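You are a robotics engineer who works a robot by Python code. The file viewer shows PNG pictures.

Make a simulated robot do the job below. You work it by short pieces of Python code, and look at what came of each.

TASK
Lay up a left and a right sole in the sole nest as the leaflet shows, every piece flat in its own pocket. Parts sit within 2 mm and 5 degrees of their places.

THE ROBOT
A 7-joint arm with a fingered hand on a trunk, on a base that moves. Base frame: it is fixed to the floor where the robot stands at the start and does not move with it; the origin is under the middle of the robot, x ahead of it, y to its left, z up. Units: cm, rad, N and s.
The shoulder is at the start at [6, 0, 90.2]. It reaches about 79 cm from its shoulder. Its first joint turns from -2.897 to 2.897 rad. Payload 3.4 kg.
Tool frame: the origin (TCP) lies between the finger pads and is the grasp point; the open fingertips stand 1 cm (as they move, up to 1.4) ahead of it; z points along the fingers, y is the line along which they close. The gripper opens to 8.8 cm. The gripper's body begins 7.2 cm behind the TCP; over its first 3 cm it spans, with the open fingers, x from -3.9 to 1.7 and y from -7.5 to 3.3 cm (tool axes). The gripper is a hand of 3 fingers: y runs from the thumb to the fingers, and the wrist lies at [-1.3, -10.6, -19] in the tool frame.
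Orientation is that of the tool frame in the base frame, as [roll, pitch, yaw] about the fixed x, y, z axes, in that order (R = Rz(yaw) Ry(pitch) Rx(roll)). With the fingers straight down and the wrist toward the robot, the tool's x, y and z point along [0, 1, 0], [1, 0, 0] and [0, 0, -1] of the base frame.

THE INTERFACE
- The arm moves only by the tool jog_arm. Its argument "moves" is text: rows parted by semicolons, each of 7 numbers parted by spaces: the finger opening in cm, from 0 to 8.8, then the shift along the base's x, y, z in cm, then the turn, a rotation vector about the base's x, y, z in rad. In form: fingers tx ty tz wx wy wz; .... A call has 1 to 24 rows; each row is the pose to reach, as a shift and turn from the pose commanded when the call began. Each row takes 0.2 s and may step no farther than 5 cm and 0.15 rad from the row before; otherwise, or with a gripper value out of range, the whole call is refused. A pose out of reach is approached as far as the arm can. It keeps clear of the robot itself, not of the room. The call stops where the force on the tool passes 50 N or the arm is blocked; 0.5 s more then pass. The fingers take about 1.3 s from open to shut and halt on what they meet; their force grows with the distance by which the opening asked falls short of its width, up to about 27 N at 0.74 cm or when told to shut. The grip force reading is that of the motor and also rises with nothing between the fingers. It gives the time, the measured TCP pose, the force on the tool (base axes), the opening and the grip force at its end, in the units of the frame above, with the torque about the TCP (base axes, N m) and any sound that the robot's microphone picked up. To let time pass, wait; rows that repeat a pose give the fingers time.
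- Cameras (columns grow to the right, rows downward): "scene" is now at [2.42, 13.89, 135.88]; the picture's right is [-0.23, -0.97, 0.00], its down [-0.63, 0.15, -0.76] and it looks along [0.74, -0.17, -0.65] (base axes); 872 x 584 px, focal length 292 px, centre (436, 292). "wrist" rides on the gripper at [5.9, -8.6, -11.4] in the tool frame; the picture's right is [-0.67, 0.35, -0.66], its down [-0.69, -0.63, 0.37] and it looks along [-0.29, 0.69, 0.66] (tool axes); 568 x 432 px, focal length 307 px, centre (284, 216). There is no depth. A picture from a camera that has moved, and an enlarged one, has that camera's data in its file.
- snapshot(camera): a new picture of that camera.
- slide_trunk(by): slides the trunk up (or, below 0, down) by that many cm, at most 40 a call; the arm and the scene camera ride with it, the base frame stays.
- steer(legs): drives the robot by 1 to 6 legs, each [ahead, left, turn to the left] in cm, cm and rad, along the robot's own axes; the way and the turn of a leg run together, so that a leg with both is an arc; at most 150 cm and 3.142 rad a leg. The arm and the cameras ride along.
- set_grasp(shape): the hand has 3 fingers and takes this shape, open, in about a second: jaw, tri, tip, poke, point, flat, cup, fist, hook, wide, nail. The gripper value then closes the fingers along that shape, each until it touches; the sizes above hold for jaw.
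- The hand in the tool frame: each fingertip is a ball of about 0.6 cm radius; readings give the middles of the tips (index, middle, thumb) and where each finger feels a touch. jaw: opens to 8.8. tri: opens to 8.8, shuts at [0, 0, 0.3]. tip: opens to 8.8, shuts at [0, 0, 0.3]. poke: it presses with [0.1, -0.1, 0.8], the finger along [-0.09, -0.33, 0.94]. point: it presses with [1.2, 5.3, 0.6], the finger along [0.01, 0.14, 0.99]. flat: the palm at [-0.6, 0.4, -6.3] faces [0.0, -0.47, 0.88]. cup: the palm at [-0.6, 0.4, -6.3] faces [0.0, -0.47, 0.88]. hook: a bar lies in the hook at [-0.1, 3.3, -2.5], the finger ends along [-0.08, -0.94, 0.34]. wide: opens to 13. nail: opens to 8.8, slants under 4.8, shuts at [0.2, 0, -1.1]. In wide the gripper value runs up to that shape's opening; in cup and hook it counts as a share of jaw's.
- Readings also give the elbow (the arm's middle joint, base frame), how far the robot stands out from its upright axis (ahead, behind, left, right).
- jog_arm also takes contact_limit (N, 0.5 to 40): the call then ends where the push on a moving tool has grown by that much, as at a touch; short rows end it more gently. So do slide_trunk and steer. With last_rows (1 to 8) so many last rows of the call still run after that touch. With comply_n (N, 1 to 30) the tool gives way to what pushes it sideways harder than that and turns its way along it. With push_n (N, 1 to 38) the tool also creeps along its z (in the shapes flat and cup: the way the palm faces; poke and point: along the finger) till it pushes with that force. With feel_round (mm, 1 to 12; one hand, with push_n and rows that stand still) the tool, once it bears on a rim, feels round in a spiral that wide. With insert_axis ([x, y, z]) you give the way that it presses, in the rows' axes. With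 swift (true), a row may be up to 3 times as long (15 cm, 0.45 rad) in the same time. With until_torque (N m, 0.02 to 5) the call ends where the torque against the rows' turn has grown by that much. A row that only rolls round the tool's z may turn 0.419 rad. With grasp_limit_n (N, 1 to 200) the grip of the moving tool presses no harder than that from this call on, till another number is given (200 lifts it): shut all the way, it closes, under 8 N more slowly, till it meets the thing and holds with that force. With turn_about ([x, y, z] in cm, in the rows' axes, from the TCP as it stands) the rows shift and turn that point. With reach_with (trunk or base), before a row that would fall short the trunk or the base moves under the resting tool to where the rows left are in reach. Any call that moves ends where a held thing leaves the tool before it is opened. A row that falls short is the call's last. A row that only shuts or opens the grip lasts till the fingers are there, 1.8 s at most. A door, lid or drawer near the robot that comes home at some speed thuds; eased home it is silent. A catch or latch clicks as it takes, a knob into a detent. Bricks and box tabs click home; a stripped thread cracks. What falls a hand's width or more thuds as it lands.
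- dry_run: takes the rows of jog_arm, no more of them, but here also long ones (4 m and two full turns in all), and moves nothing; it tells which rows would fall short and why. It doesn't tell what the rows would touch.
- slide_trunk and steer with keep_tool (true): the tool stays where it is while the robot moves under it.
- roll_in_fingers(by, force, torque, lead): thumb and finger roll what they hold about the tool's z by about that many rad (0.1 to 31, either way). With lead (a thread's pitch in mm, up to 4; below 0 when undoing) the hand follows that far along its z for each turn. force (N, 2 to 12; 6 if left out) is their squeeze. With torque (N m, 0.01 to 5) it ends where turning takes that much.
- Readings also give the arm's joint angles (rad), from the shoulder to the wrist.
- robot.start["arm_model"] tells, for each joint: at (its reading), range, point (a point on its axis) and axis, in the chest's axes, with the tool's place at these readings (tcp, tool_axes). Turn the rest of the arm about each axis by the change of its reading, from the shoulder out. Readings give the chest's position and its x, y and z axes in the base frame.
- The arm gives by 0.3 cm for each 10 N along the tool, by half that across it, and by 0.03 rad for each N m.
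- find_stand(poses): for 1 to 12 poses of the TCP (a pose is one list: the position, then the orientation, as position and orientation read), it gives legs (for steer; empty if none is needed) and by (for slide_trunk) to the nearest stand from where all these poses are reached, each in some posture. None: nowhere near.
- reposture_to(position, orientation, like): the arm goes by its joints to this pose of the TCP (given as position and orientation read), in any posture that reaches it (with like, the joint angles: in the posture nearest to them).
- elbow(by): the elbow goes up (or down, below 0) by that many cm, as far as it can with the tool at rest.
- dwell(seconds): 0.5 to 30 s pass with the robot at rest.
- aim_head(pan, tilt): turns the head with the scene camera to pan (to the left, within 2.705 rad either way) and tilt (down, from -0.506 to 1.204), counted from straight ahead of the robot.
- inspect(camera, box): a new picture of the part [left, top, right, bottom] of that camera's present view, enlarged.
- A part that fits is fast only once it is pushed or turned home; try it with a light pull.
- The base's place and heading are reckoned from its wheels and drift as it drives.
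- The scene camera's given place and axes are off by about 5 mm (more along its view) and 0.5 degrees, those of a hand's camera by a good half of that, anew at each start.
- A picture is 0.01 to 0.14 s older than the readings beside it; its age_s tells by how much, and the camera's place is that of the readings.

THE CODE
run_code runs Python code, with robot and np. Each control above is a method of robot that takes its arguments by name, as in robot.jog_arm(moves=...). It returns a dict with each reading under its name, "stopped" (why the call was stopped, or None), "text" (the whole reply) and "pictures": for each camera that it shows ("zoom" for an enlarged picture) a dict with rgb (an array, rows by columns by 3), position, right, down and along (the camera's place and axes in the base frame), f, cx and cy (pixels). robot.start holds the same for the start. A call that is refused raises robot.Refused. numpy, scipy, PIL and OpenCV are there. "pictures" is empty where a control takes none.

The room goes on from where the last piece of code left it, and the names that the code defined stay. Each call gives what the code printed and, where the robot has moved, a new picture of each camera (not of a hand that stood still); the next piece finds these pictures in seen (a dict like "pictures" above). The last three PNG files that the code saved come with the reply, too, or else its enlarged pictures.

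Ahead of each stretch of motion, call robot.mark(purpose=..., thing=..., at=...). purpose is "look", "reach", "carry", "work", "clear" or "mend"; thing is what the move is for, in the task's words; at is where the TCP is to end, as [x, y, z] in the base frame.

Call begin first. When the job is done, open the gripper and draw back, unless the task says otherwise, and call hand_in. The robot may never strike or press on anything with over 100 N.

Request:
begin()

```text
The code runs in /workdir/runs/start0.
time_s: 0.0
position: [43.41, -7.1, 98.51]
orientation: [-3.141, -0.001, 1.572]
force: [0.2, -0.5, -0.7]
ft_torque: [0.01, 0.03, 0.02]
finger_gap: 8.75
grasp_force: 0.0
shape: jaw
fingertips: [[0.57, 4.92, 0.21], [-0.94, 4.91, 0.32], [-0.01, -5.12, 0.15]]
joint angles: [-0.002, -0.258, -0.255, 1.895, 0.122, 0.874, -0.314]
elbow: [2.64, -0.88, 116.21]
trunk travel left (down, up): [-37.5, 21.5]
robot x, y, heading: [-0.05, -0.09, -0.001]
stands out: [49.7, 24.5, 24.0, 23.6]
chest position: [-0.06, 0.02, 90.26]
chest axes: [[1.0, 0.0, 0.0006], [0.0, 1.0, -0.0004], [-0.0006, 0.0004, 1.0]]
head pan, tilt: [-0.227, 0.71]
at 0 s; pictures: scene, wrist
```

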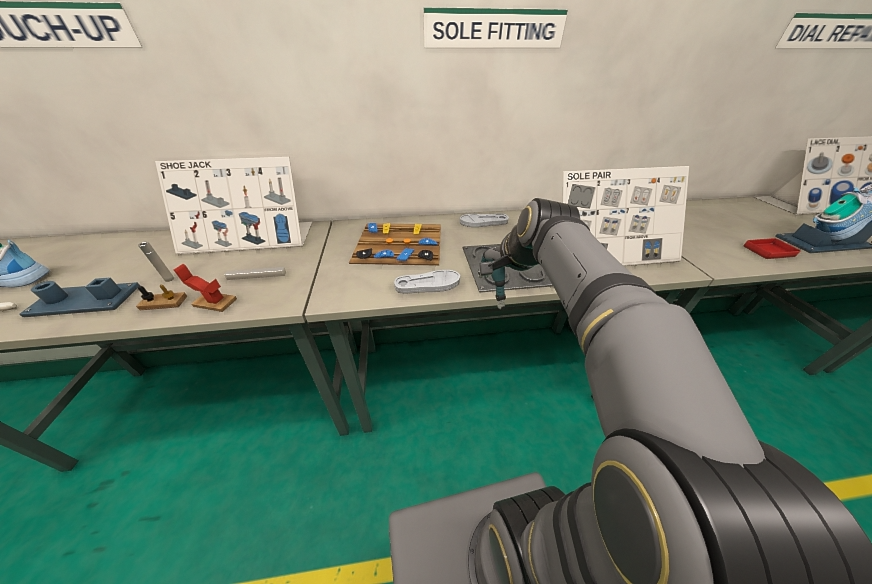

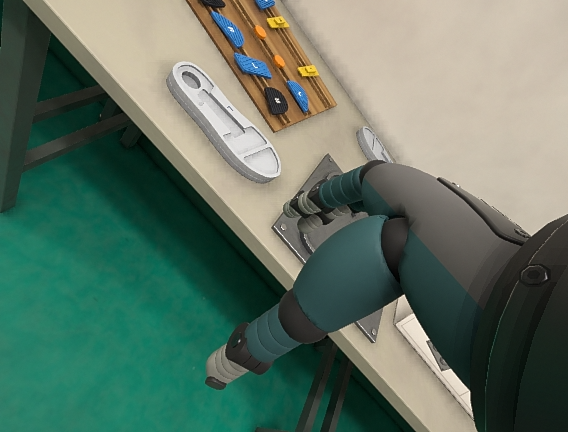

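```python
from PIL import Image
import cv2, json
print(robot.start.keys())
print(robot.start['arm_model'])
def save(p,name):
    Image.fromarray(p['rgb']).save(name)
r=robot.inspect(camera='scene',box=[555,160,700,270]); z1=r['pictures']['zoom']; save(z1,'a.png'); print(z1['rgb'].shape, {k:v for k,v in z1.items() if k!='rgb'})
r=robot.inspect(camera='scene',box=[340,205,480,300]); z2=r['pictures']['zoom']; save(z2,'b.png')
r=robot.inspect(camera='scene',box=[445,200,585,305]); z3=r['pictures']['zoom']; save(z3,'c.png')
print({k:v for k,v in robot.start['pictures']['scene'].items() if k!='rgb'})
print({k:v for k,v in robot.start['pictures']['wrist'].items() if k!='rgb'})
```

```text
dict_keys(['stopped', 'text', 'time_s', 'position', 'orientation', 'force', 'ft_torque', 'finger_gap', 'grasp_force', 'shape', 'fingertips', 'joint angles', 'elbow', 'trunk travel left (down, up)', 'robot x, y, heading', 'stands out', 'chest position', 'chest axes', 'head pan, tilt', 'pictures', 'arm_model'])
{'at': [-0.00244, -0.25901, -0.25569, 1.89543, 0.1227, 0.87406, -0.31468], 'range': [[-2.86234, 2.86234], [-1.46608, 2.05949], [-2.56563, 2.56563], [0.03491, 2.56563], [-2.86234, 2.86234], [-2.00713, 2.00713], [-3.00197, 3.00197]], 'point': [[6.05, -0.03, -15.32], [6.05, -0.04, 0.03], [4.06, -0.05, 7.58], [2.61, -0.92, 26.05], [12.43, -3.56, 28.72], [32.89, -8.57, 27.16], [37.09, -8.57, 21.56]], 'axis': [[-0.0006, 0.0004, -1.0], [-0.0024, 1.0, 0.0004], [-0.2556, -0.001, 0.9668], [0.2422, 0.9681, 0.065], [0.9686, -0.2373, -0.0741], [0.2472, 0.9508, 0.1864], [0.6014, 0.0003, -0.799]], 'slides': [False, False, False, False, False, False, False], 'tcp': [43.47, -7.3, 8.17], 'tool_axes': [[-0.0001, 1.0, 0.0003], [1.0, 0.0001, -0.0005], [-0.0005, 0.0003, -1.0]]}
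(584, 872, 3) {'position': array([  2.42,  13.89, 135.88]), 'right': array([-2.253e-01, -9.743e-01,  3.000e-04]), 'down': array([-0.6344,  0.1465, -0.759 ]), 'along': array([ 0.7394, -0.1712, -0.6511]), 'f': 1551.6, 'cx': -580.7, 'cy': 700.8, 'age_s': 0.082}
{'position': array([  2.42,  13.89, 135.88]), 'right': array([-2.253e-01, -9.743e-01,  3.000e-04]), 'down': array([-0.6344,  0.1465, -0.759 ]), 'along': array([ 0.7394, -0.1712, -0.6511]), 'f': 292.2, 'cx': 436.0, 'cy': 292.0, 'age_s': 0.082}
{'position': array([ 34.91,  -1.35, 109.76]), 'right': array([ 0.3487, -0.6693,  0.6561]), 'down': array([-0.6289, -0.6862, -0.3657]), 'along': array([ 0.695 , -0.2851, -0.6601]), 'f': 306.7, 'cx': 284.0, 'cy': 216.0, 'age_s': 0.111}
at 0 s; pictures: a.png, b.png, c.png
```

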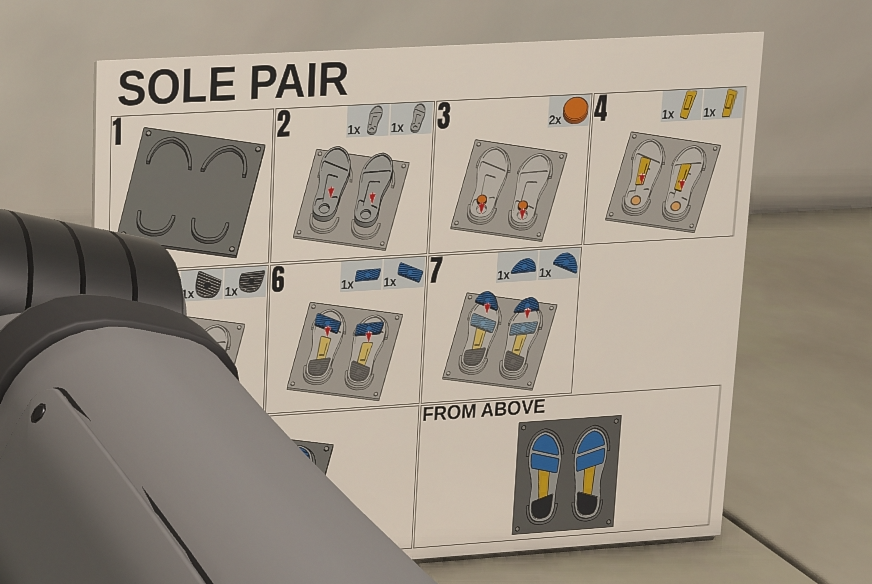

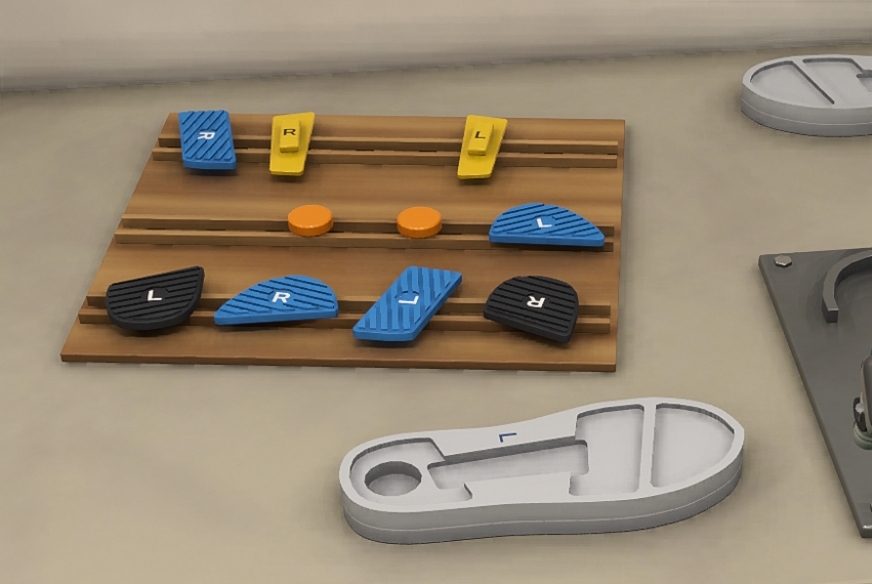

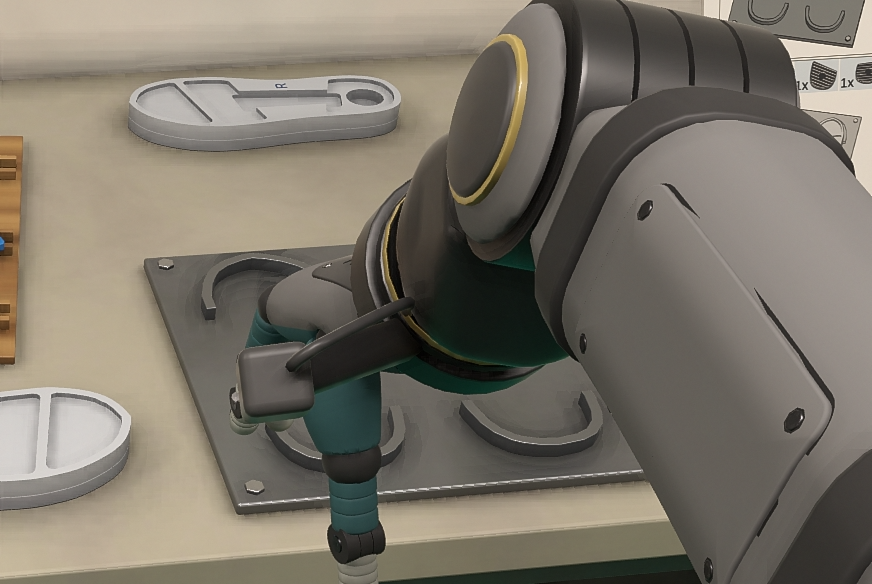

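```python
S0=dict(z1=z1,z2=z2,z3=z3)
def zoom(cam,box,name=None):
    r=robot.inspect(camera=cam,box=[float(b) for b in box]); z=r['pictures']['zoom']
    if name: save(z,name)
    return z
zoom('scene',[634,234,684,264],'a.png')
zoom('scene',[595,177,690,212],'b.png')
zoom('scene',[580,205,665,238],'c.png')
```

```text
at 0 s; pictures: a.png, b.png, c.png
```

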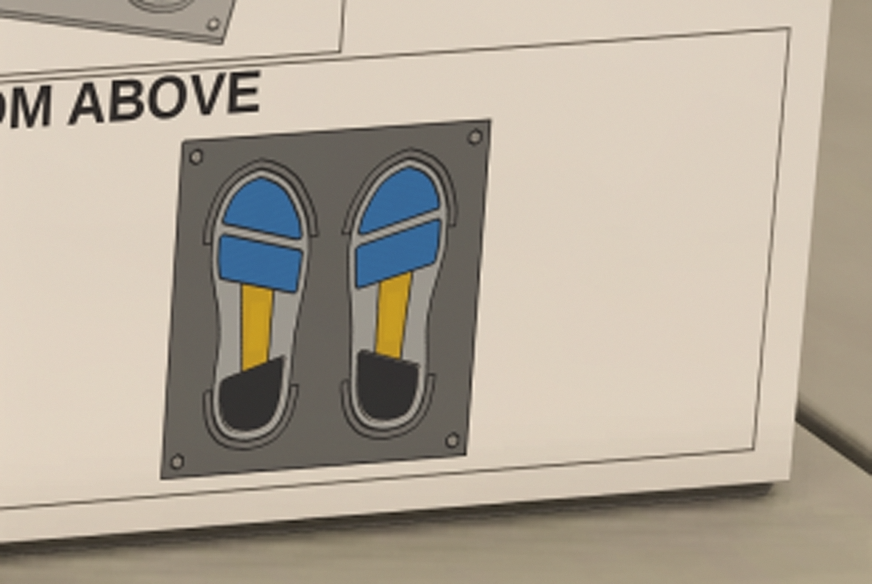

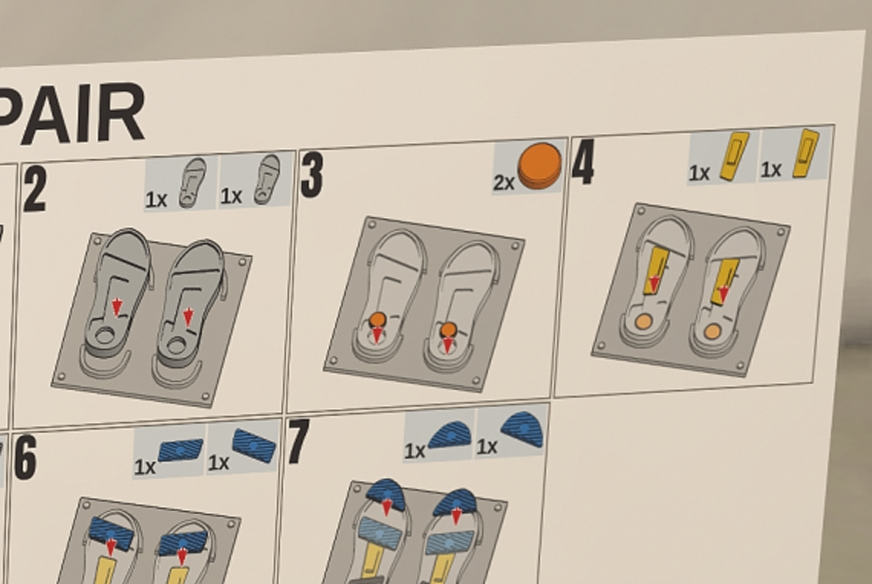

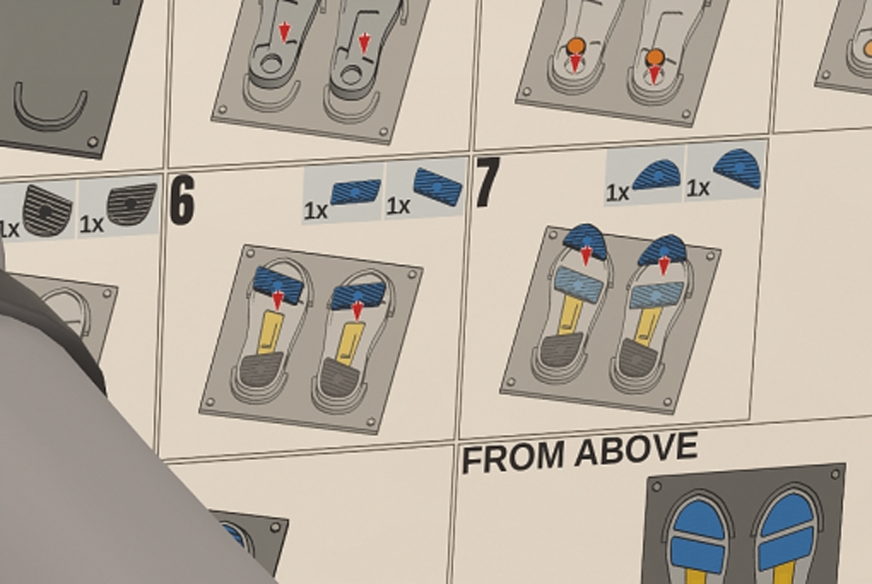

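```python
W1=zoom('wrist',[150,50,330,190],'a.png')
W2=zoom('wrist',[180,0,360,137],'b.png')
W3=zoom('wrist',[260,110,440,270],'c.png')
print(W1['rgb'].shape,W1['f'])
```

```text
(432, 568, 3) 946.4
at 0 s; pictures: a.png, b.png, c.png
```

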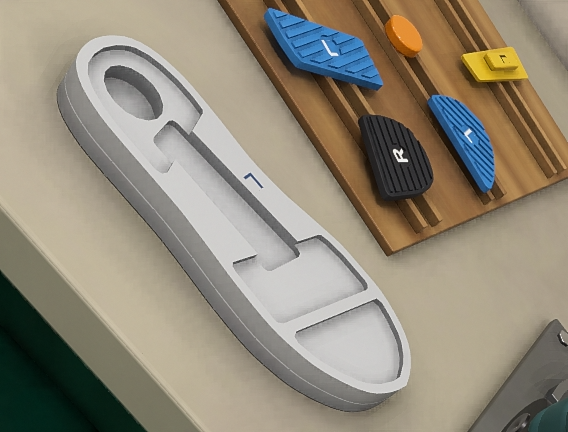

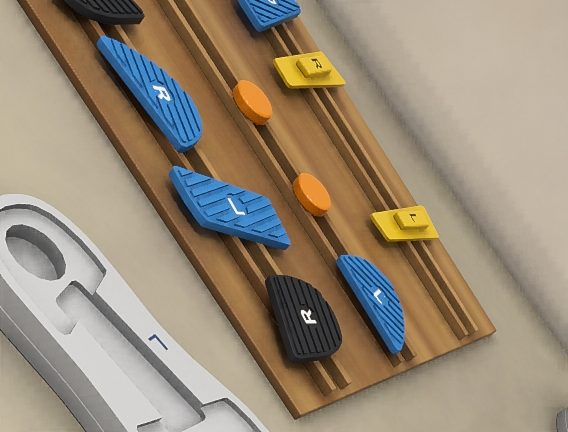

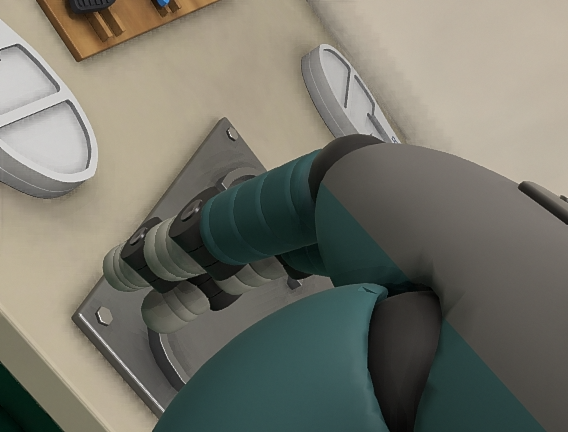

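```python
def ray(p,u,v):
    d=np.array(p['along'])+np.array(p['right'])*(u-p['cx'])/p['f']+np.array(p['down'])*(v-p['cy'])/p['f']
    return np.array(p['position'],float),d/np.linalg.norm(d)
def tri(*obs):
    A=np.zeros((3,3));b=np.zeros(3);rs=[]
    for p,u,v in obs:
        o,d=ray(p,u,v);M=np.eye(3)-np.outer(d,d);A+=M;b+=M@o;rs.append((o,M))
    X=np.linalg.solve(A,b)
    return X,[float(np.linalg.norm(M@(X-o))) for o,M in rs]
def onz(p,u,v,z):
    o,d=ray(p,u,v);return o+d*(z-o[2])/d[2]
def proj(p,X):
    X=np.atleast_2d(X)-np.array(p['position'])
    a=X@np.array(p['along'])
    return np.stack([p['cx']+p['f']*(X@np.array(p['right']))/a,p['cy']+p['f']*(X@np.array(p['down']))/a],-1)
np.set_printoptions(precision=2,suppress=True,linewidth=150)
for n,o in dict(boardNR=[(z2,615,366),(W2,297,417)],boardFR=[(z2,625,120),(W2,495,330)],boltFL=[(z3,166,263),(W3,232,133)],boltNL=[(z3,254,487),(W3,104,316)],plug1=[(z2,419,218),(W2,313,193)],plug2=[(z2,310,216),(W2,254,101)],
   heelR=[(z2,536,302),(W2,309,317)],toeL=[(z2,544,224),(W2,379,296)],soleL=[(z2,507,437),(W1,253,180)],shankL=[(z2,480,134),(W2,412,217)]).items():
    print(n,*tri(*o))
```

```text
boardNR [81.65 -5.53 78.11] [0.0905779182462264, 0.09057791824620895]
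boardFR [108.04 -12.58  78.94] [0.042271925982103324, 0.04227192598209855]
boltFL [ 89.22 -17.66  78.8 ] [0.04522918284430696, 0.04522918284429029]
boltNL [ 63.76 -14.44  80.84] [0.13927591674018533, 0.13927591674019157]
plug1 [96.55  3.01 80.08] [0.053560446938540035, 0.05356044693855192]
plug2 [98.12  9.37 80.14] [0.06538594676320139, 0.06538594676319061]
heelR [86.37 -2.09 79.94] [0.028333999987389953, 0.028333999987389998]
toeL [94.23 -4.22 80.16] [0.060742770810528375, 0.06074277081050478]
soleL [73.7   1.99 80.44] [0.05883514547551291, 0.0588351454755182]
shankL [105.45  -2.32  80.42] [0.03411393494539023, 0.03411393494539639]
at 0 s; pictures: none, as the robot has not moved
```

```python
def ortho(p,z,x0,x1,y0,y1,s=10,grid=None):
    # picture: up=+x, left=+y
    xs=x1-(np.arange(int((x1-x0)*s))+.5)/s; ys=y1-(np.arange(int((y1-y0)*s))+.5)/s
    X,Y=np.meshgrid(xs,ys,indexing='ij')
    P=np.stack([X,Y,np.full_like(X,z)],-1).reshape(-1,3)
    uv=proj(p,P).reshape(X.shape+(2,)).astype(np.float32)
    im=cv2.remap(p['rgb'],uv[...,0]-.5,uv[...,1]-.5,cv2.INTER_CUBIC)
    if grid:
        im=im.copy()
        for x in np.arange(np.ceil(x0/grid)*grid,x1,grid):
            r=int((x1-x)*s);cv2.line(im,(0,r),(im.shape[1],r),(255,255,0),1);cv2.putText(im,'%g'%x,(2,r-2),0,.4,(255,0,0),1)
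        for y in np.arange(np.ceil(y0/grid)*grid,y1,grid):
            c=int((y1-y)*s);cv2.line(im,(c,0),(c,im.shape[0]),(255,255,0),1);cv2.putText(im,'%g'%y,(c+2,12),0,.4,(255,0,0),1)
    return im
Z=zoom('scene',[290,150,730,445])
Image.fromarray(ortho(Z,78.3,40,130,-90,40,s=8,grid=10)).save('a.png')
sc=robot.start['pictures']['scene']
Image.fromarray(ortho(sc,0,-20,140,-120,80,s=5,grid=10)).save('b.png')
for uv in [(305,316),(710,277),(332,220),(345,434),(367,430),(390,513),(541,473)]:
    print(uv,onz(sc,*uv,78.3),onz(sc,*uv,0),onz(sc,*uv,30))
save(zoom('scene',[270,270,740,584]),'c.png')
```

```text
(305, 316) [66.03 36.29 78.3 ] [152.53  66.76   0.  ] [119.39  55.09  30.  ]
(710, 277) [ 55.19 -88.91  78.3 ] [ 126.94 -228.69    0.  ] [  99.45 -175.14   30.  ]
(332, 220) [123.48  31.19  78.3 ] [288.1   54.72   0.  ] [225.02  45.7   30.  ]
(345, 434) [30.72 25.37 78.3 ] [69.19 40.99  0.  ] [54.45 35.01 30.  ]
(367, 430) [30.54 21.19 78.3 ] [68.77 31.12  0.  ] [54.12 27.32 30.  ]
(390, 513) [16.29 18.26 78.3 ] [35.14 24.2   0.  ] [27.92 21.93 30.  ]
(541, 473) [16.05 -8.22 78.3 ] [ 34.59 -38.29   0.  ] [ 27.49 -26.77  30.  ]
at 0 s; pictures: a.png, b.png, c.png
```

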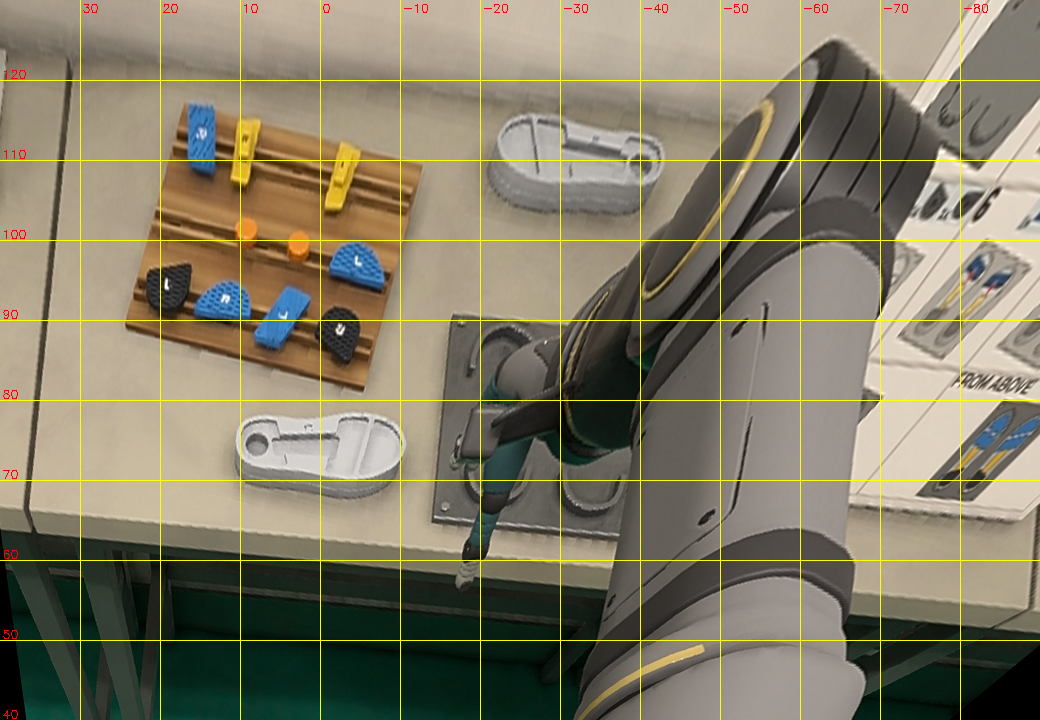

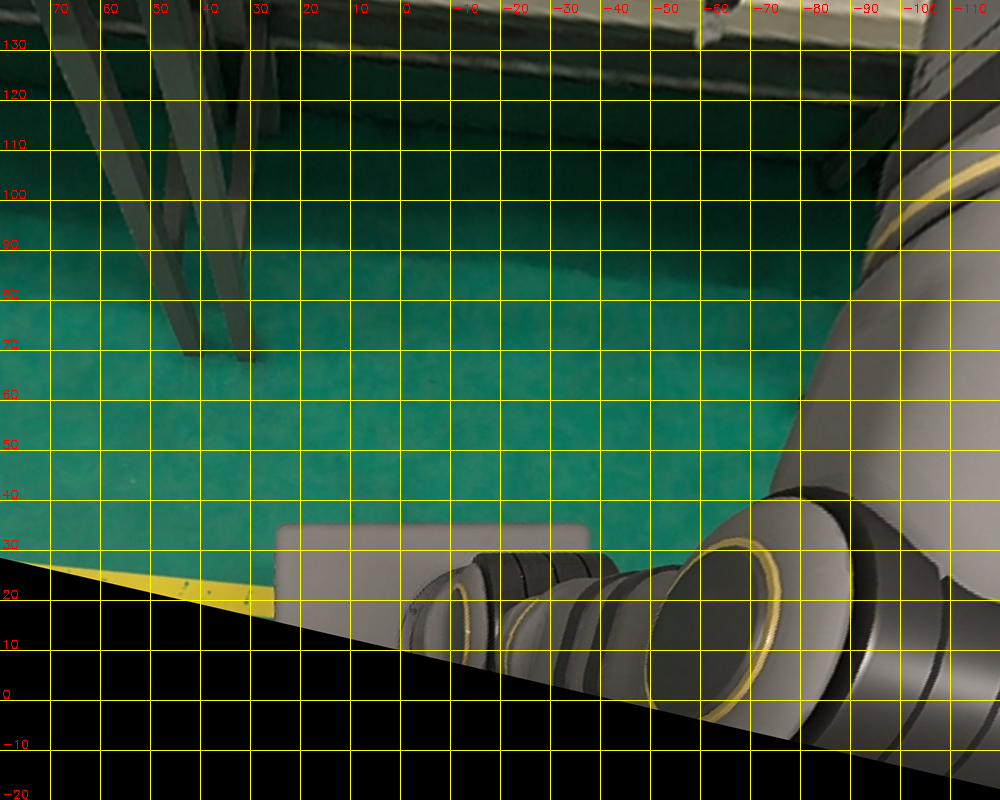

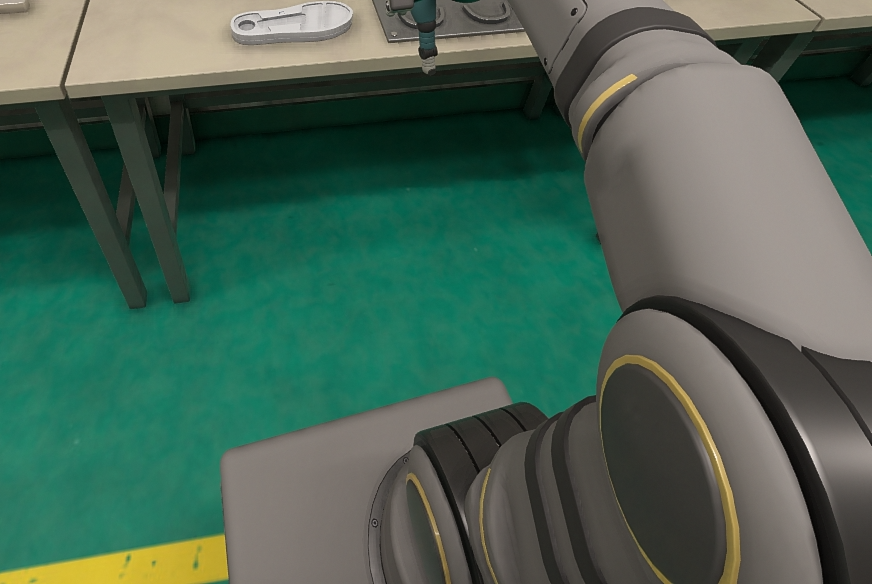

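```python
from scipy.spatial.transform import Rotation as Rot
from scipy.optimize import least_squares
AM=robot.start['arm_model']
q0=np.array(AM['at']);PT=np.array(AM['point']);AX=np.array(AM['axis']);AX/=np.linalg.norm(AX,axis=1)[:,None];RG=np.array(AM['range'])
def fk(q,full=False):
    R=np.eye(3);t=np.zeros(3);pts=[]
    for i in range(7):
        pts.append(R@PT[i]+t)
        Ri=Rot.from_rotvec(AX[i]*(q[i]-q0[i])).as_matrix()
        t=t+R@(PT[i]-Ri@PT[i]);R=R@Ri
    p=R@np.array(AM['tcp'])+t;Rt=R@np.array(AM['tool_axes']).T
    return (p,Rt,pts) if full else (p,Rt)
def Rdown(psi):
    # psi: heading of tool y in base
    y=np.array([np.cos(psi),np.sin(psi),0]);z=np.array([0,0,-1.]);return np.stack([np.cross(y,z),y,z],1)
def rpy(R): return Rot.from_matrix(R).as_euler('xyz')
def pose6(p,R): return [float(v) for v in list(p)+list(rpy(R))]
print(rpy(Rdown(0)))
for n,uv in dict(foreR=(207,137),shankR=(291,140),shankL=(481,140),heelL=(155,296),toeR=(281,297),foreL=(408,301),heelR=(536,302),toeL=(544,224)).items():
    print(n,onz(z2,*uv,80.1))
print('soleR',onz(z3,128,100,80.3),onz(z3,401,92,80.3))
print('soleL',onz(z2,340,475,80.3),onz(z2,744,430,80.3))
d=np.radians
P=[((110,14.7,80),d(90)),((108,9.5,80),d(80)),((107,-31,79.5),0),((73,0,79.5),0),((77,-22,80),d(85)),((76,-34,80),d(-95)),((69,-22,81),d(0)),((68,-34,81),d(0)),((91.5,19,80),0),((85,-23,81),0)]
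r=robot.find_stand(poses=[pose6(p,Rdown(a)) for p,a in P]);print(r['text'])
r=robot.find_stand(poses=[pose6(p,Rdown(a)) for p,a in P[:2]]);print(r['text'])
r=robot.find_stand(poses=[pose6(p,Rdown(a)) for p,a in P[2:8]]);print(r['text'])
# max reach
best=0
for q4 in np.linspace(RG[3,0],RG[3,1],12):
    q=q0.copy();q[3]=q4;p,R,pts=fk(q,True);print(round(q4,2),np.linalg.norm(pts[5]-pts[1]).round(1),end='; ')
```

```text
[3.14 0.   1.57]
foreR [109.64  14.72  80.1 ]
shankR [108.03   9.5   80.1 ]
shankL [105.29  -2.36  80.1 ]
heelL [91.52 18.79 80.1 ]
toeR [89.82 11.88 80.1 ]
foreL [87.8   4.96 80.1 ]
heelR [86.09 -2.03 80.1 ]
toeL [94.24 -4.19 80.1 ]
soleR [109.24 -20.88  80.3 ] [105.89 -41.25  80.3 ]
soleL [72.8  10.57 80.3 ] [71.83 -9.94 80.3 ]
legs: None
by: None
legs: [[60.0, 0.0, 0.0]]
by: 20.0
legs: [[60.0, -30.0, 0.0]]
by: -20.0
0.03 57.2; 0.26 57.5; 0.5 57.1; 0.73 55.8; 0.96 53.9; 1.19 51.3; 1.42 48.0; 1.65 44.0; 1.88 39.5; 2.11 34.5; 2.34 29.1; 2.57 23.3;
at 0 s; pictures: scene, wrist
```

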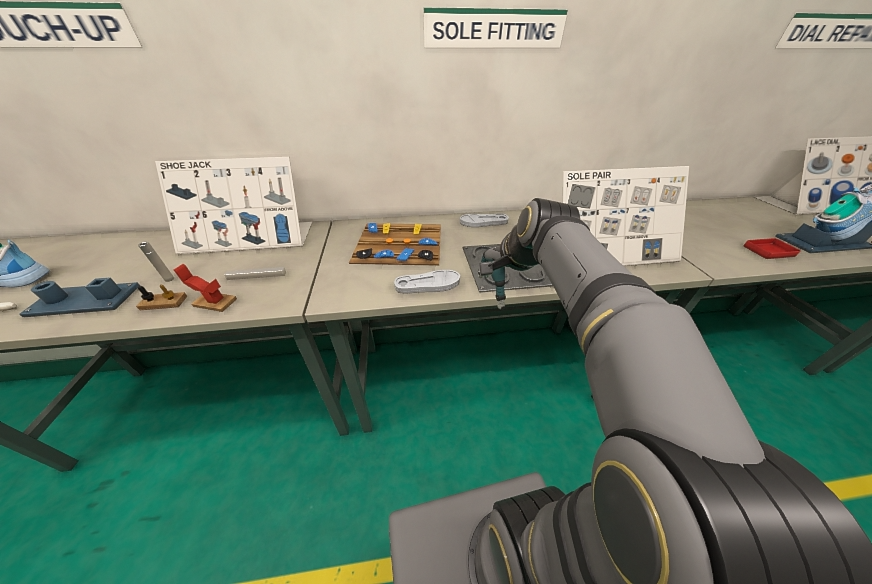

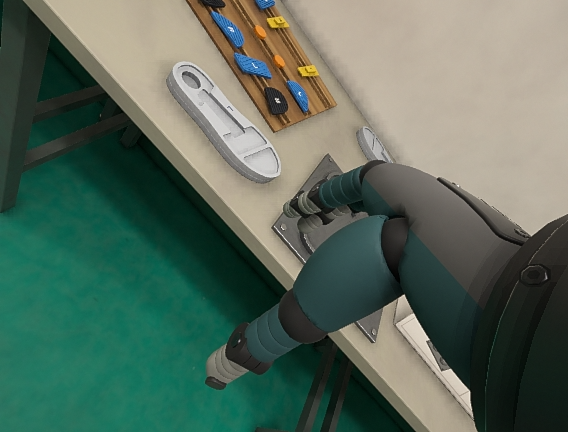

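```python
Image.fromarray(ortho(z2,80.1,80,116,-12,26,s=26)).save('a.png')
Image.fromarray(ortho(W2,80.1,80,116,-12,26,s=26)).save('b.png')
Image.fromarray(ortho(W1,80.4,64,82,-13,14,s=36)).save('c.png')
```

```text
at 0 s; pictures: a.png, b.png, c.png
```

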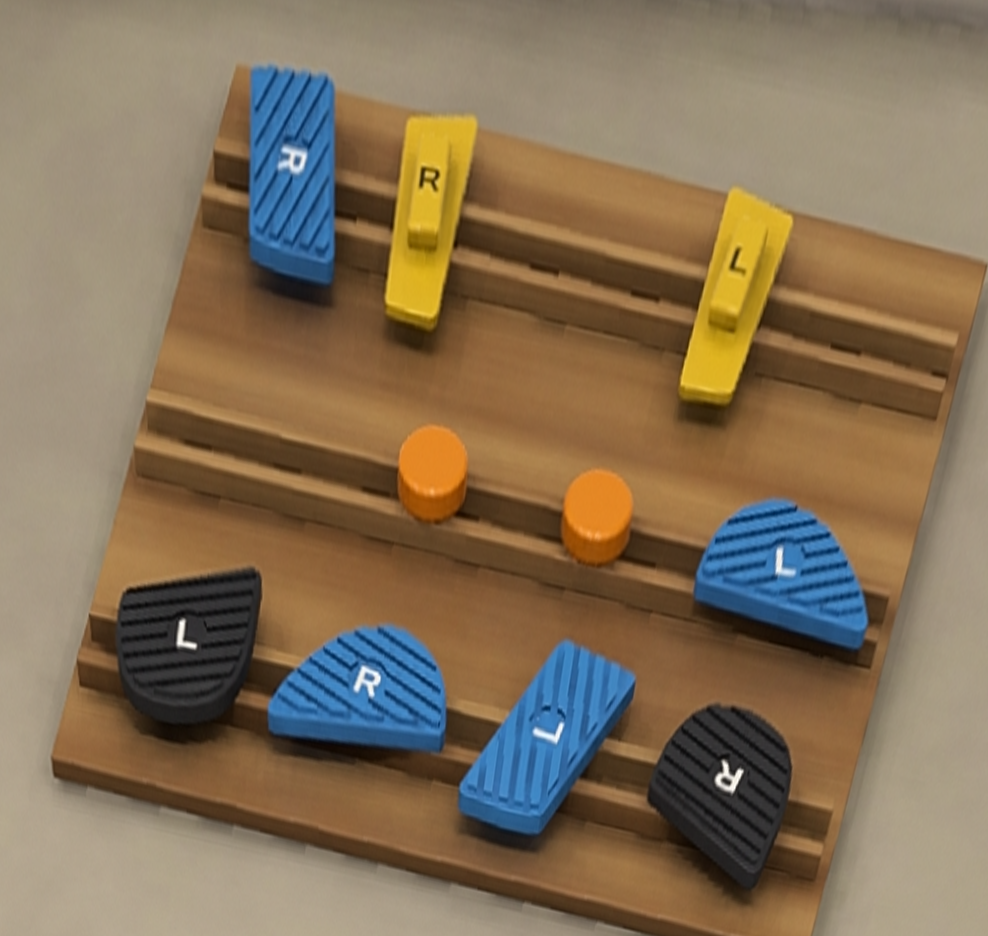

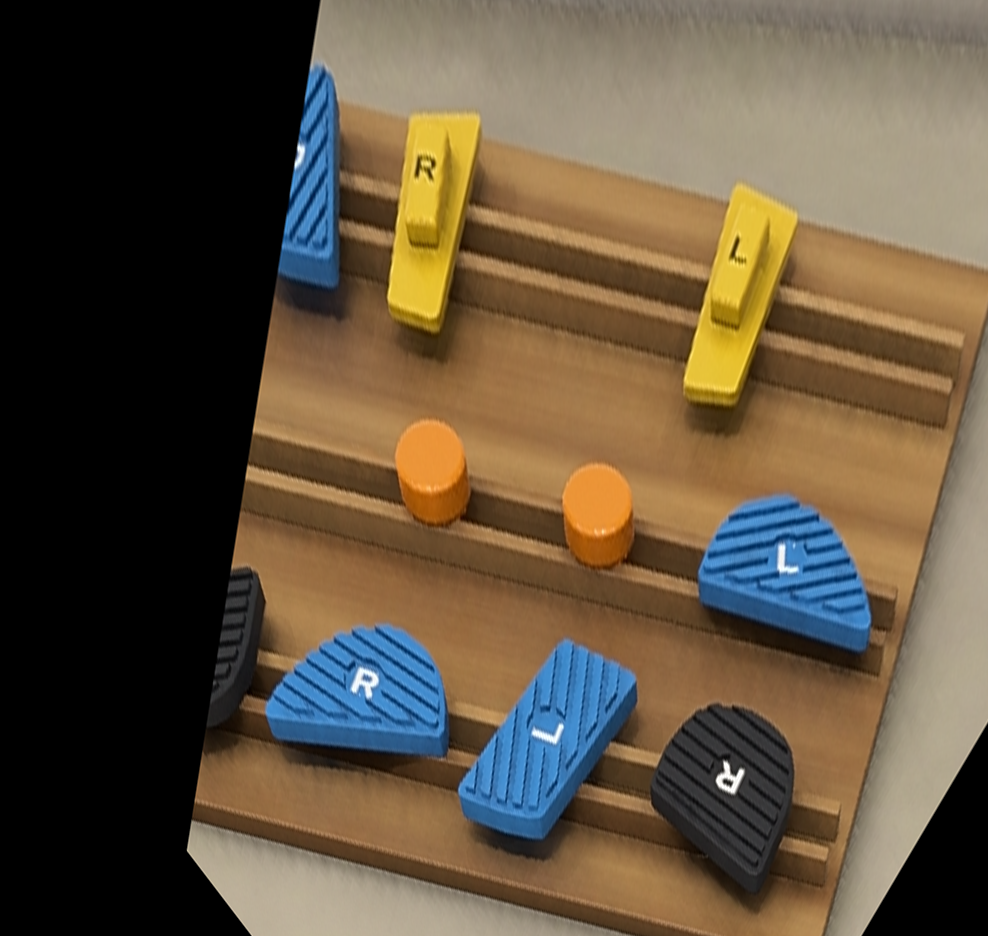

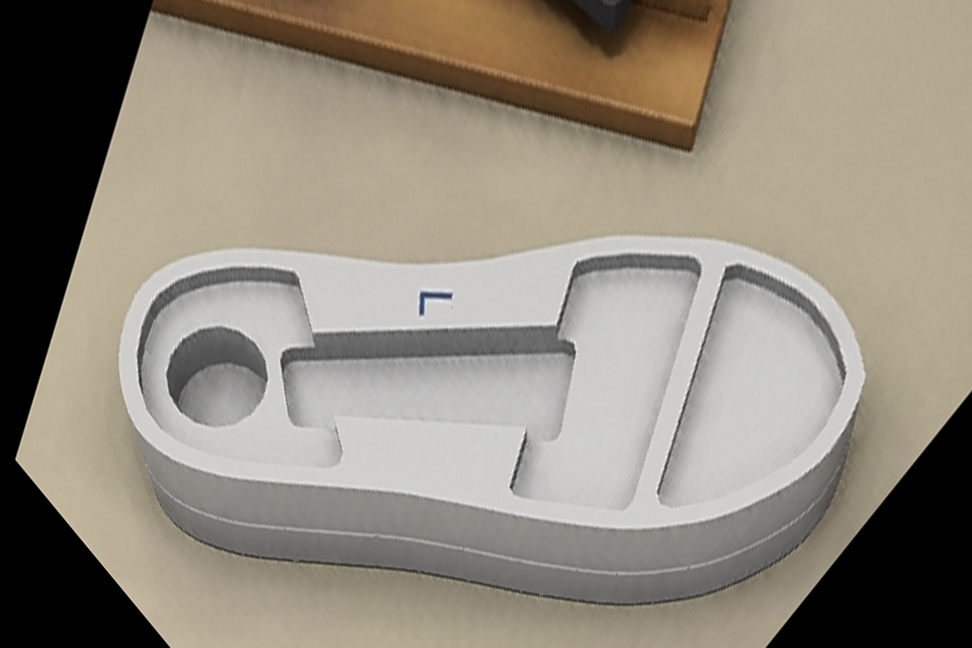

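```python
BR=onz(z1,721,537,78.5);BL2=onz(z1,412,557,78.5);print('leaflet bottom',BR,BL2)
u=(BL2-BR)/np.linalg.norm(BL2-BR);n=np.cross([0,0,-1.],u);print(u,n)
# top corners: in the plane across u through BR for right edge
o,dv=ray(z1,764,32);t=((BR-o)@u)/(dv@u);TR=o+t*dv;print('TR',TR)
o,dv=ray(z1,97,60);t=(TR[2]-o[2])/dv[2];TL=o+t*dv;print('TL',TL,'BL',BR+(TL-TR))
def ik(p,R,qs,w=0.02):
    def f(q):
        pp,RR=fk(q);return np.r_[(pp-p)/10,Rot.from_matrix(RR@R.T).as_rotvec(),w*q[2]*.3,0.002*(q-qs)]
    s=least_squares(f,np.clip(qs,RG[:,0]+1e-3,RG[:,1]-1e-3),bounds=(RG[:,0],RG[:,1]));pp,RR=fk(s.x)
    return s.x,np.linalg.norm(pp-p)
TP=dict(soleLp=((72.3,.3),-3),soleLp2=((72.3,.3),177),soleLq=((76.5,-22.3),85),soleLq2=((76.5,-22.3),-95),soleRp=((107.5,-31),-9),soleRq=((75.5,-34),-95),plugp=((98,9.4),70),plugq=((69,-21.7),85),plugq2=((68,-33.5),85),plugq3=((69,-21.7),-95),plugq4=((68,-33.5),-95),
 shRp=((108,9.5),-10),shLq=((75.5,-22.3),-5),heelL=((91.5,18.8),76),heelR=((86,-2),-102),foreR=((109.6,14.7),-9),foreLq=((81,-22.6),-25))
for st in [(44,-4,90.2),(44,-8,90.2)]:
    print(st)
    for k,(xy,a) in TP.items():
        p=np.array([xy[0],xy[1],80.2])-np.array(st);R=Rdown(d(a));wr=p+R@np.array([-1.3,-10.6,-19])
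        qs=q0.copy();qs[0]=-np.arctan2(wr[1],wr[0]-6);qs[6]=-d(a)*.9-qs[0]
        q,e=ik(p,R,qs);print('  ',k,round(np.linalg.norm(wr-[6,0,0]),1),round(e,2),q)
```

```text
leaflet bottom [ 64.49 -87.06  78.5 ] [ 67.06 -65.98  78.5 ]
[0.12 0.99 0.  ] [ 0.99 -0.12  0.  ]
TR [ 80.4  -89.   105.01]
TL [ 85.02 -46.23 105.01] BL [ 69.11 -44.29  78.5 ]
(44, -4, 90.2)
   soleLp 15.1 1.55 [ 0.47 -0.6   0.64  2.57  0.28  0.76  0.01]
   soleLp2 34.5 0.0 [-0.17  0.13 -0.02  2.11  0.12  1.54 -2.98]
   soleLq 40.5 0.0 [ 0.82  0.33 -0.    1.83  0.47  1.46 -2.48]
   soleLq2 28.7 0.0 [ 0.27 -0.09 -0.01  2.35 -0.83  0.93  1.91]
   soleRp 54.6 0.0 [ 0.52  0.92  0.    0.89  0.32  0.74 -0.53]
   soleRq 33.0 0.0 [ 0.62  0.07 -0.03  2.17 -0.88  0.72  1.63]
   plugp 46.6 0.0 [-0.05  0.55  0.03  1.51  0.73  0.94 -1.56]
   plugq 35.5 0.0 [ 0.96  0.16 -0.01  2.06  0.4   1.45 -2.61]
   plugq2 45.1 0.0 [ 1.14  0.5  -0.01  1.59  0.3   1.63 -2.7 ]
   plugq3 21.8 0.27 [ 0.78 -0.36  0.38  2.57 -0.64  0.86  1.67]
   plugq4 27.3 0.0 [ 0.82 -0.14  0.    2.41 -0.9   0.61  1.53]
   shRp 50.2 0.0 [-0.34  0.7  -0.08  1.27 -0.39  0.63  0.72]
   shLq 25.5 0.0 [ 0.84 -0.22 -0.05  2.48  0.88  0.59 -1.49]
   heelL 43.0 0.0 [-0.28  0.42  0.02  1.71  0.77  0.81 -1.52]
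   heelR 40.1 0.0 [-0.38  0.32 -0.05  1.85 -0.54  1.37  2.32]
   foreR 53.3 0.0 [-0.42  0.85 -0.08  1.02 -0.38  0.74  0.75]
   foreLq 27.4 0.0 [ 0.58 -0.14 -0.05  2.41  0.44  0.26 -0.59]
(44, -8, 90.2)
   soleLp 16.5 1.25 [ 0.27 -0.59  0.71  2.57  0.1   0.72  0.4 ]
   soleLp2 35.3 0.0 [-0.28  0.16 -0.02  2.07  0.19  1.54 -2.89]
   soleLq 37.8 0.0 [ 0.74  0.24 -0.01  1.96  0.5   1.4  -2.44]
   soleLq2 27.9 0.0 [ 0.13 -0.12 -0.01  2.39 -0.79  1.01  2.01]
   soleRp 52.8 0.0 [ 0.45  0.82 -0.    1.07  0.29  0.65 -0.47]
   soleRq 30.8 0.0 [ 0.52 -0.01 -0.02  2.27 -0.88  0.78  1.73]
   plugp 47.0 0.0 [-0.13  0.57  0.03  1.48  0.72  0.89 -1.48]
   plugq 32.4 0.0 [ 0.88  0.05 -0.02  2.2   0.43  1.41 -2.57]
   plugq2 41.6 0.0 [ 1.1   0.37 -0.01  1.78  0.33  1.56 -2.69]
   plugq3 20.9 0.46 [ 0.76 -0.4   0.53  2.57 -0.52  0.98  1.72]
   plugq4 24.7 0.0 [ 0.72 -0.25  0.02  2.51 -0.89  0.68  1.61]
   shRp 51.5 0.0 [-0.42  0.76 -0.08  1.17 -0.42  0.69  0.8 ]
   shLq 22.7 0.12 [ 0.85 -0.33  0.06  2.57  0.85  0.57 -1.35]
   heelL 44.3 0.0 [-0.36  0.47  0.03  1.64  0.75  0.78 -1.42]
   heelR 41.5 0.0 [-0.47  0.37 -0.05  1.78 -0.5   1.43  2.38]
   foreR 54.8 0.0 [-0.48  0.94 -0.08  0.86 -0.39  0.84  0.79]
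   foreLq 25.4 0.0 [ 0.47 -0.22 -0.03  2.49  0.12  0.24 -0.17]
at 0 s; pictures: none, as the robot has not moved
```

```python
LOG=[]
def show(r,keys=('stopped','time_s','position','orientation','force','ft_torque','finger_gap','grasp_force','fingertips','joint angles','robot x, y, heading','chest position')):
    print('; '.join('%s=%s'%(k,r.get(k)) for k in keys))
robot.mark(purpose='reach',thing='left sole',at=[72.3,0.3,79.5])
r=robot.steer(legs=[[39,-19,0]]);print(r['text']);LOG.append(r);last=r
```

```text
time_s: 2.7
position: [81.86, -25.65, 98.4]
orientation: [-3.142, 0.002, 1.575]
force: [0.1, 0.5, 0.2]
ft_torque: [0.02, -0.03, 0.01]
finger_gap: 8.76
grasp_force: 0.1
shape: jaw
fingertips: [[0.57, 4.92, 0.21], [-0.94, 4.91, 0.32], [-0.01, -5.12, 0.15]]
joint angles: [-0.002, -0.258, -0.255, 1.895, 0.122, 0.873, -0.314]
elbow: [41.04, -19.61, 116.51]
trunk travel left (down, up): [-37.5, 21.5]
robot x, y, heading: [38.44, -18.49, 0.005]
stands out: [49.7, 26.6, 25.9, 25.8]
chest position: [38.37, -18.51, 90.17]
chest axes: [[1.0, 0.0055, 0.0009], [-0.0055, 1.0, -0.0005], [-0.0009, 0.0005, 1.0]]
head pan, tilt: [-0.227, 0.71]
at 3 s; pictures: scene, wrist
```

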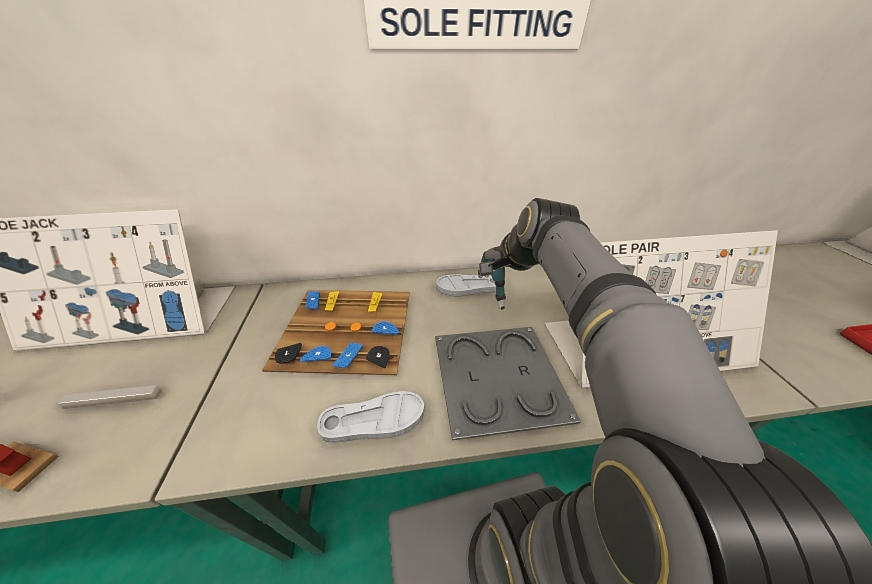

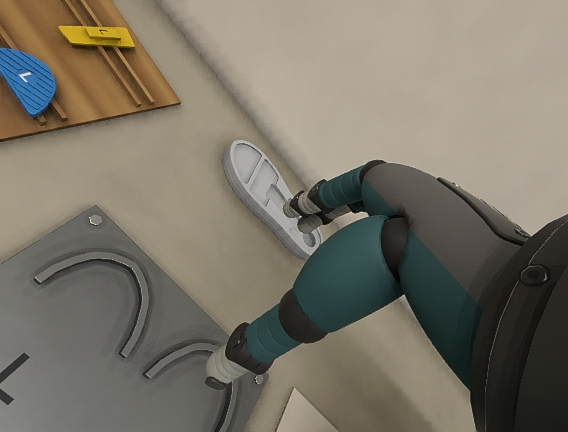

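```python
A={}
A['sc']=seen['scene'];A['wr']=seen['wrist']
A['nest']=zoom('scene',[425,320,595,442],'a.png')
A['soleL']=zoom('scene',[300,367,445,464],'b.png')
A['board']=zoom('scene',[258,282,418,388],'c.png')
A['soleR']=zoom('scene',[410,240,555,337])
A['w_nest']=zoom('wrist',[20,195,280,392])
A['w_nest1']=zoom('wrist',[20,195,170,310])
A['w_nest2']=zoom('wrist',[110,280,280,409])
A['w_board']=zoom('wrist',[0,0,190,144])
A['w_soleR']=zoom('wrist',[190,130,360,260])
POSE_A=last
```

```text
at 3 s; pictures: a.png, b.png, c.png
```

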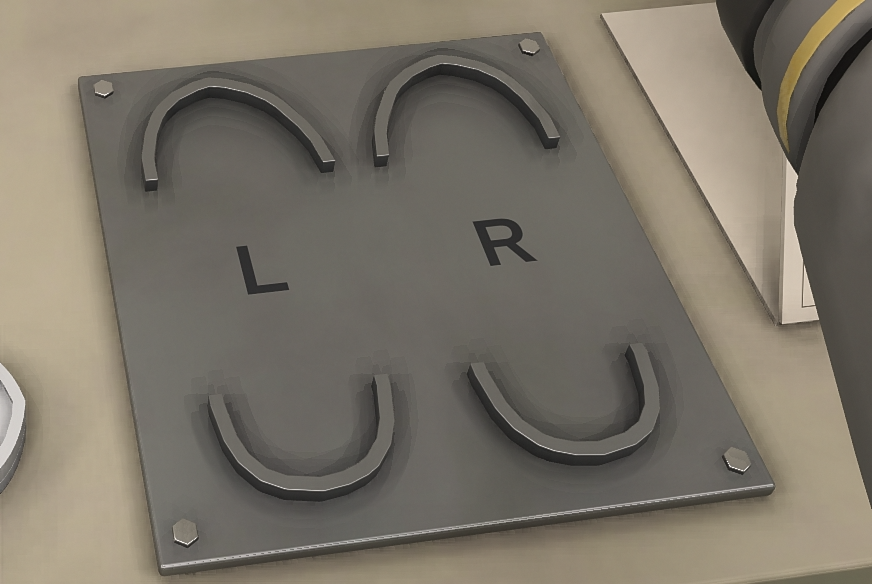

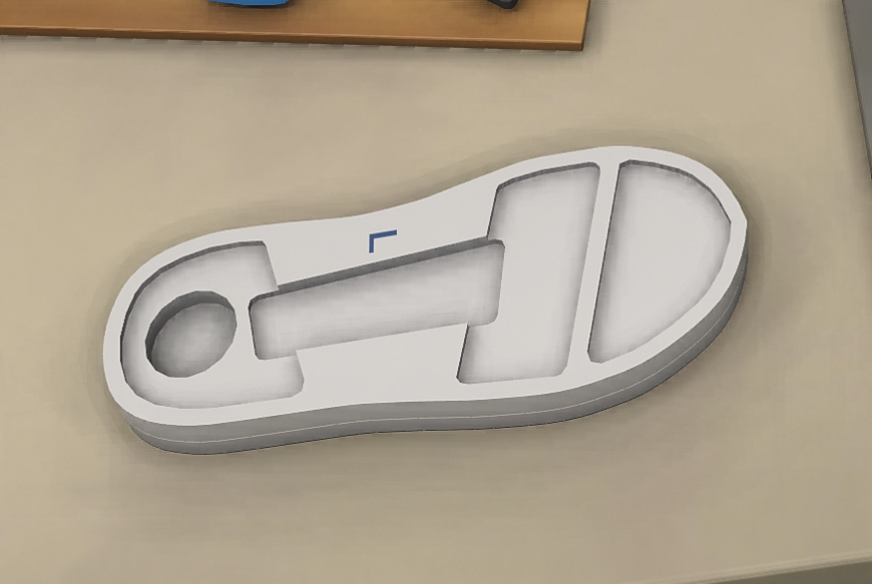

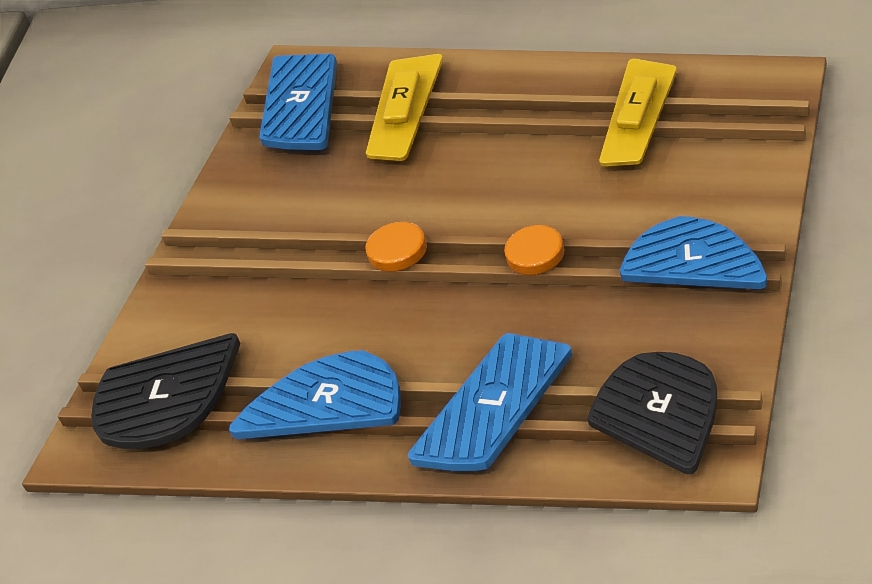

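```python
save(A['w_nest'],'a.png');save(A['w_board'],'b.png');save(A['w_soleR'],'c.png')
```

```text
at 3 s; pictures: a.png, b.png, c.png
```

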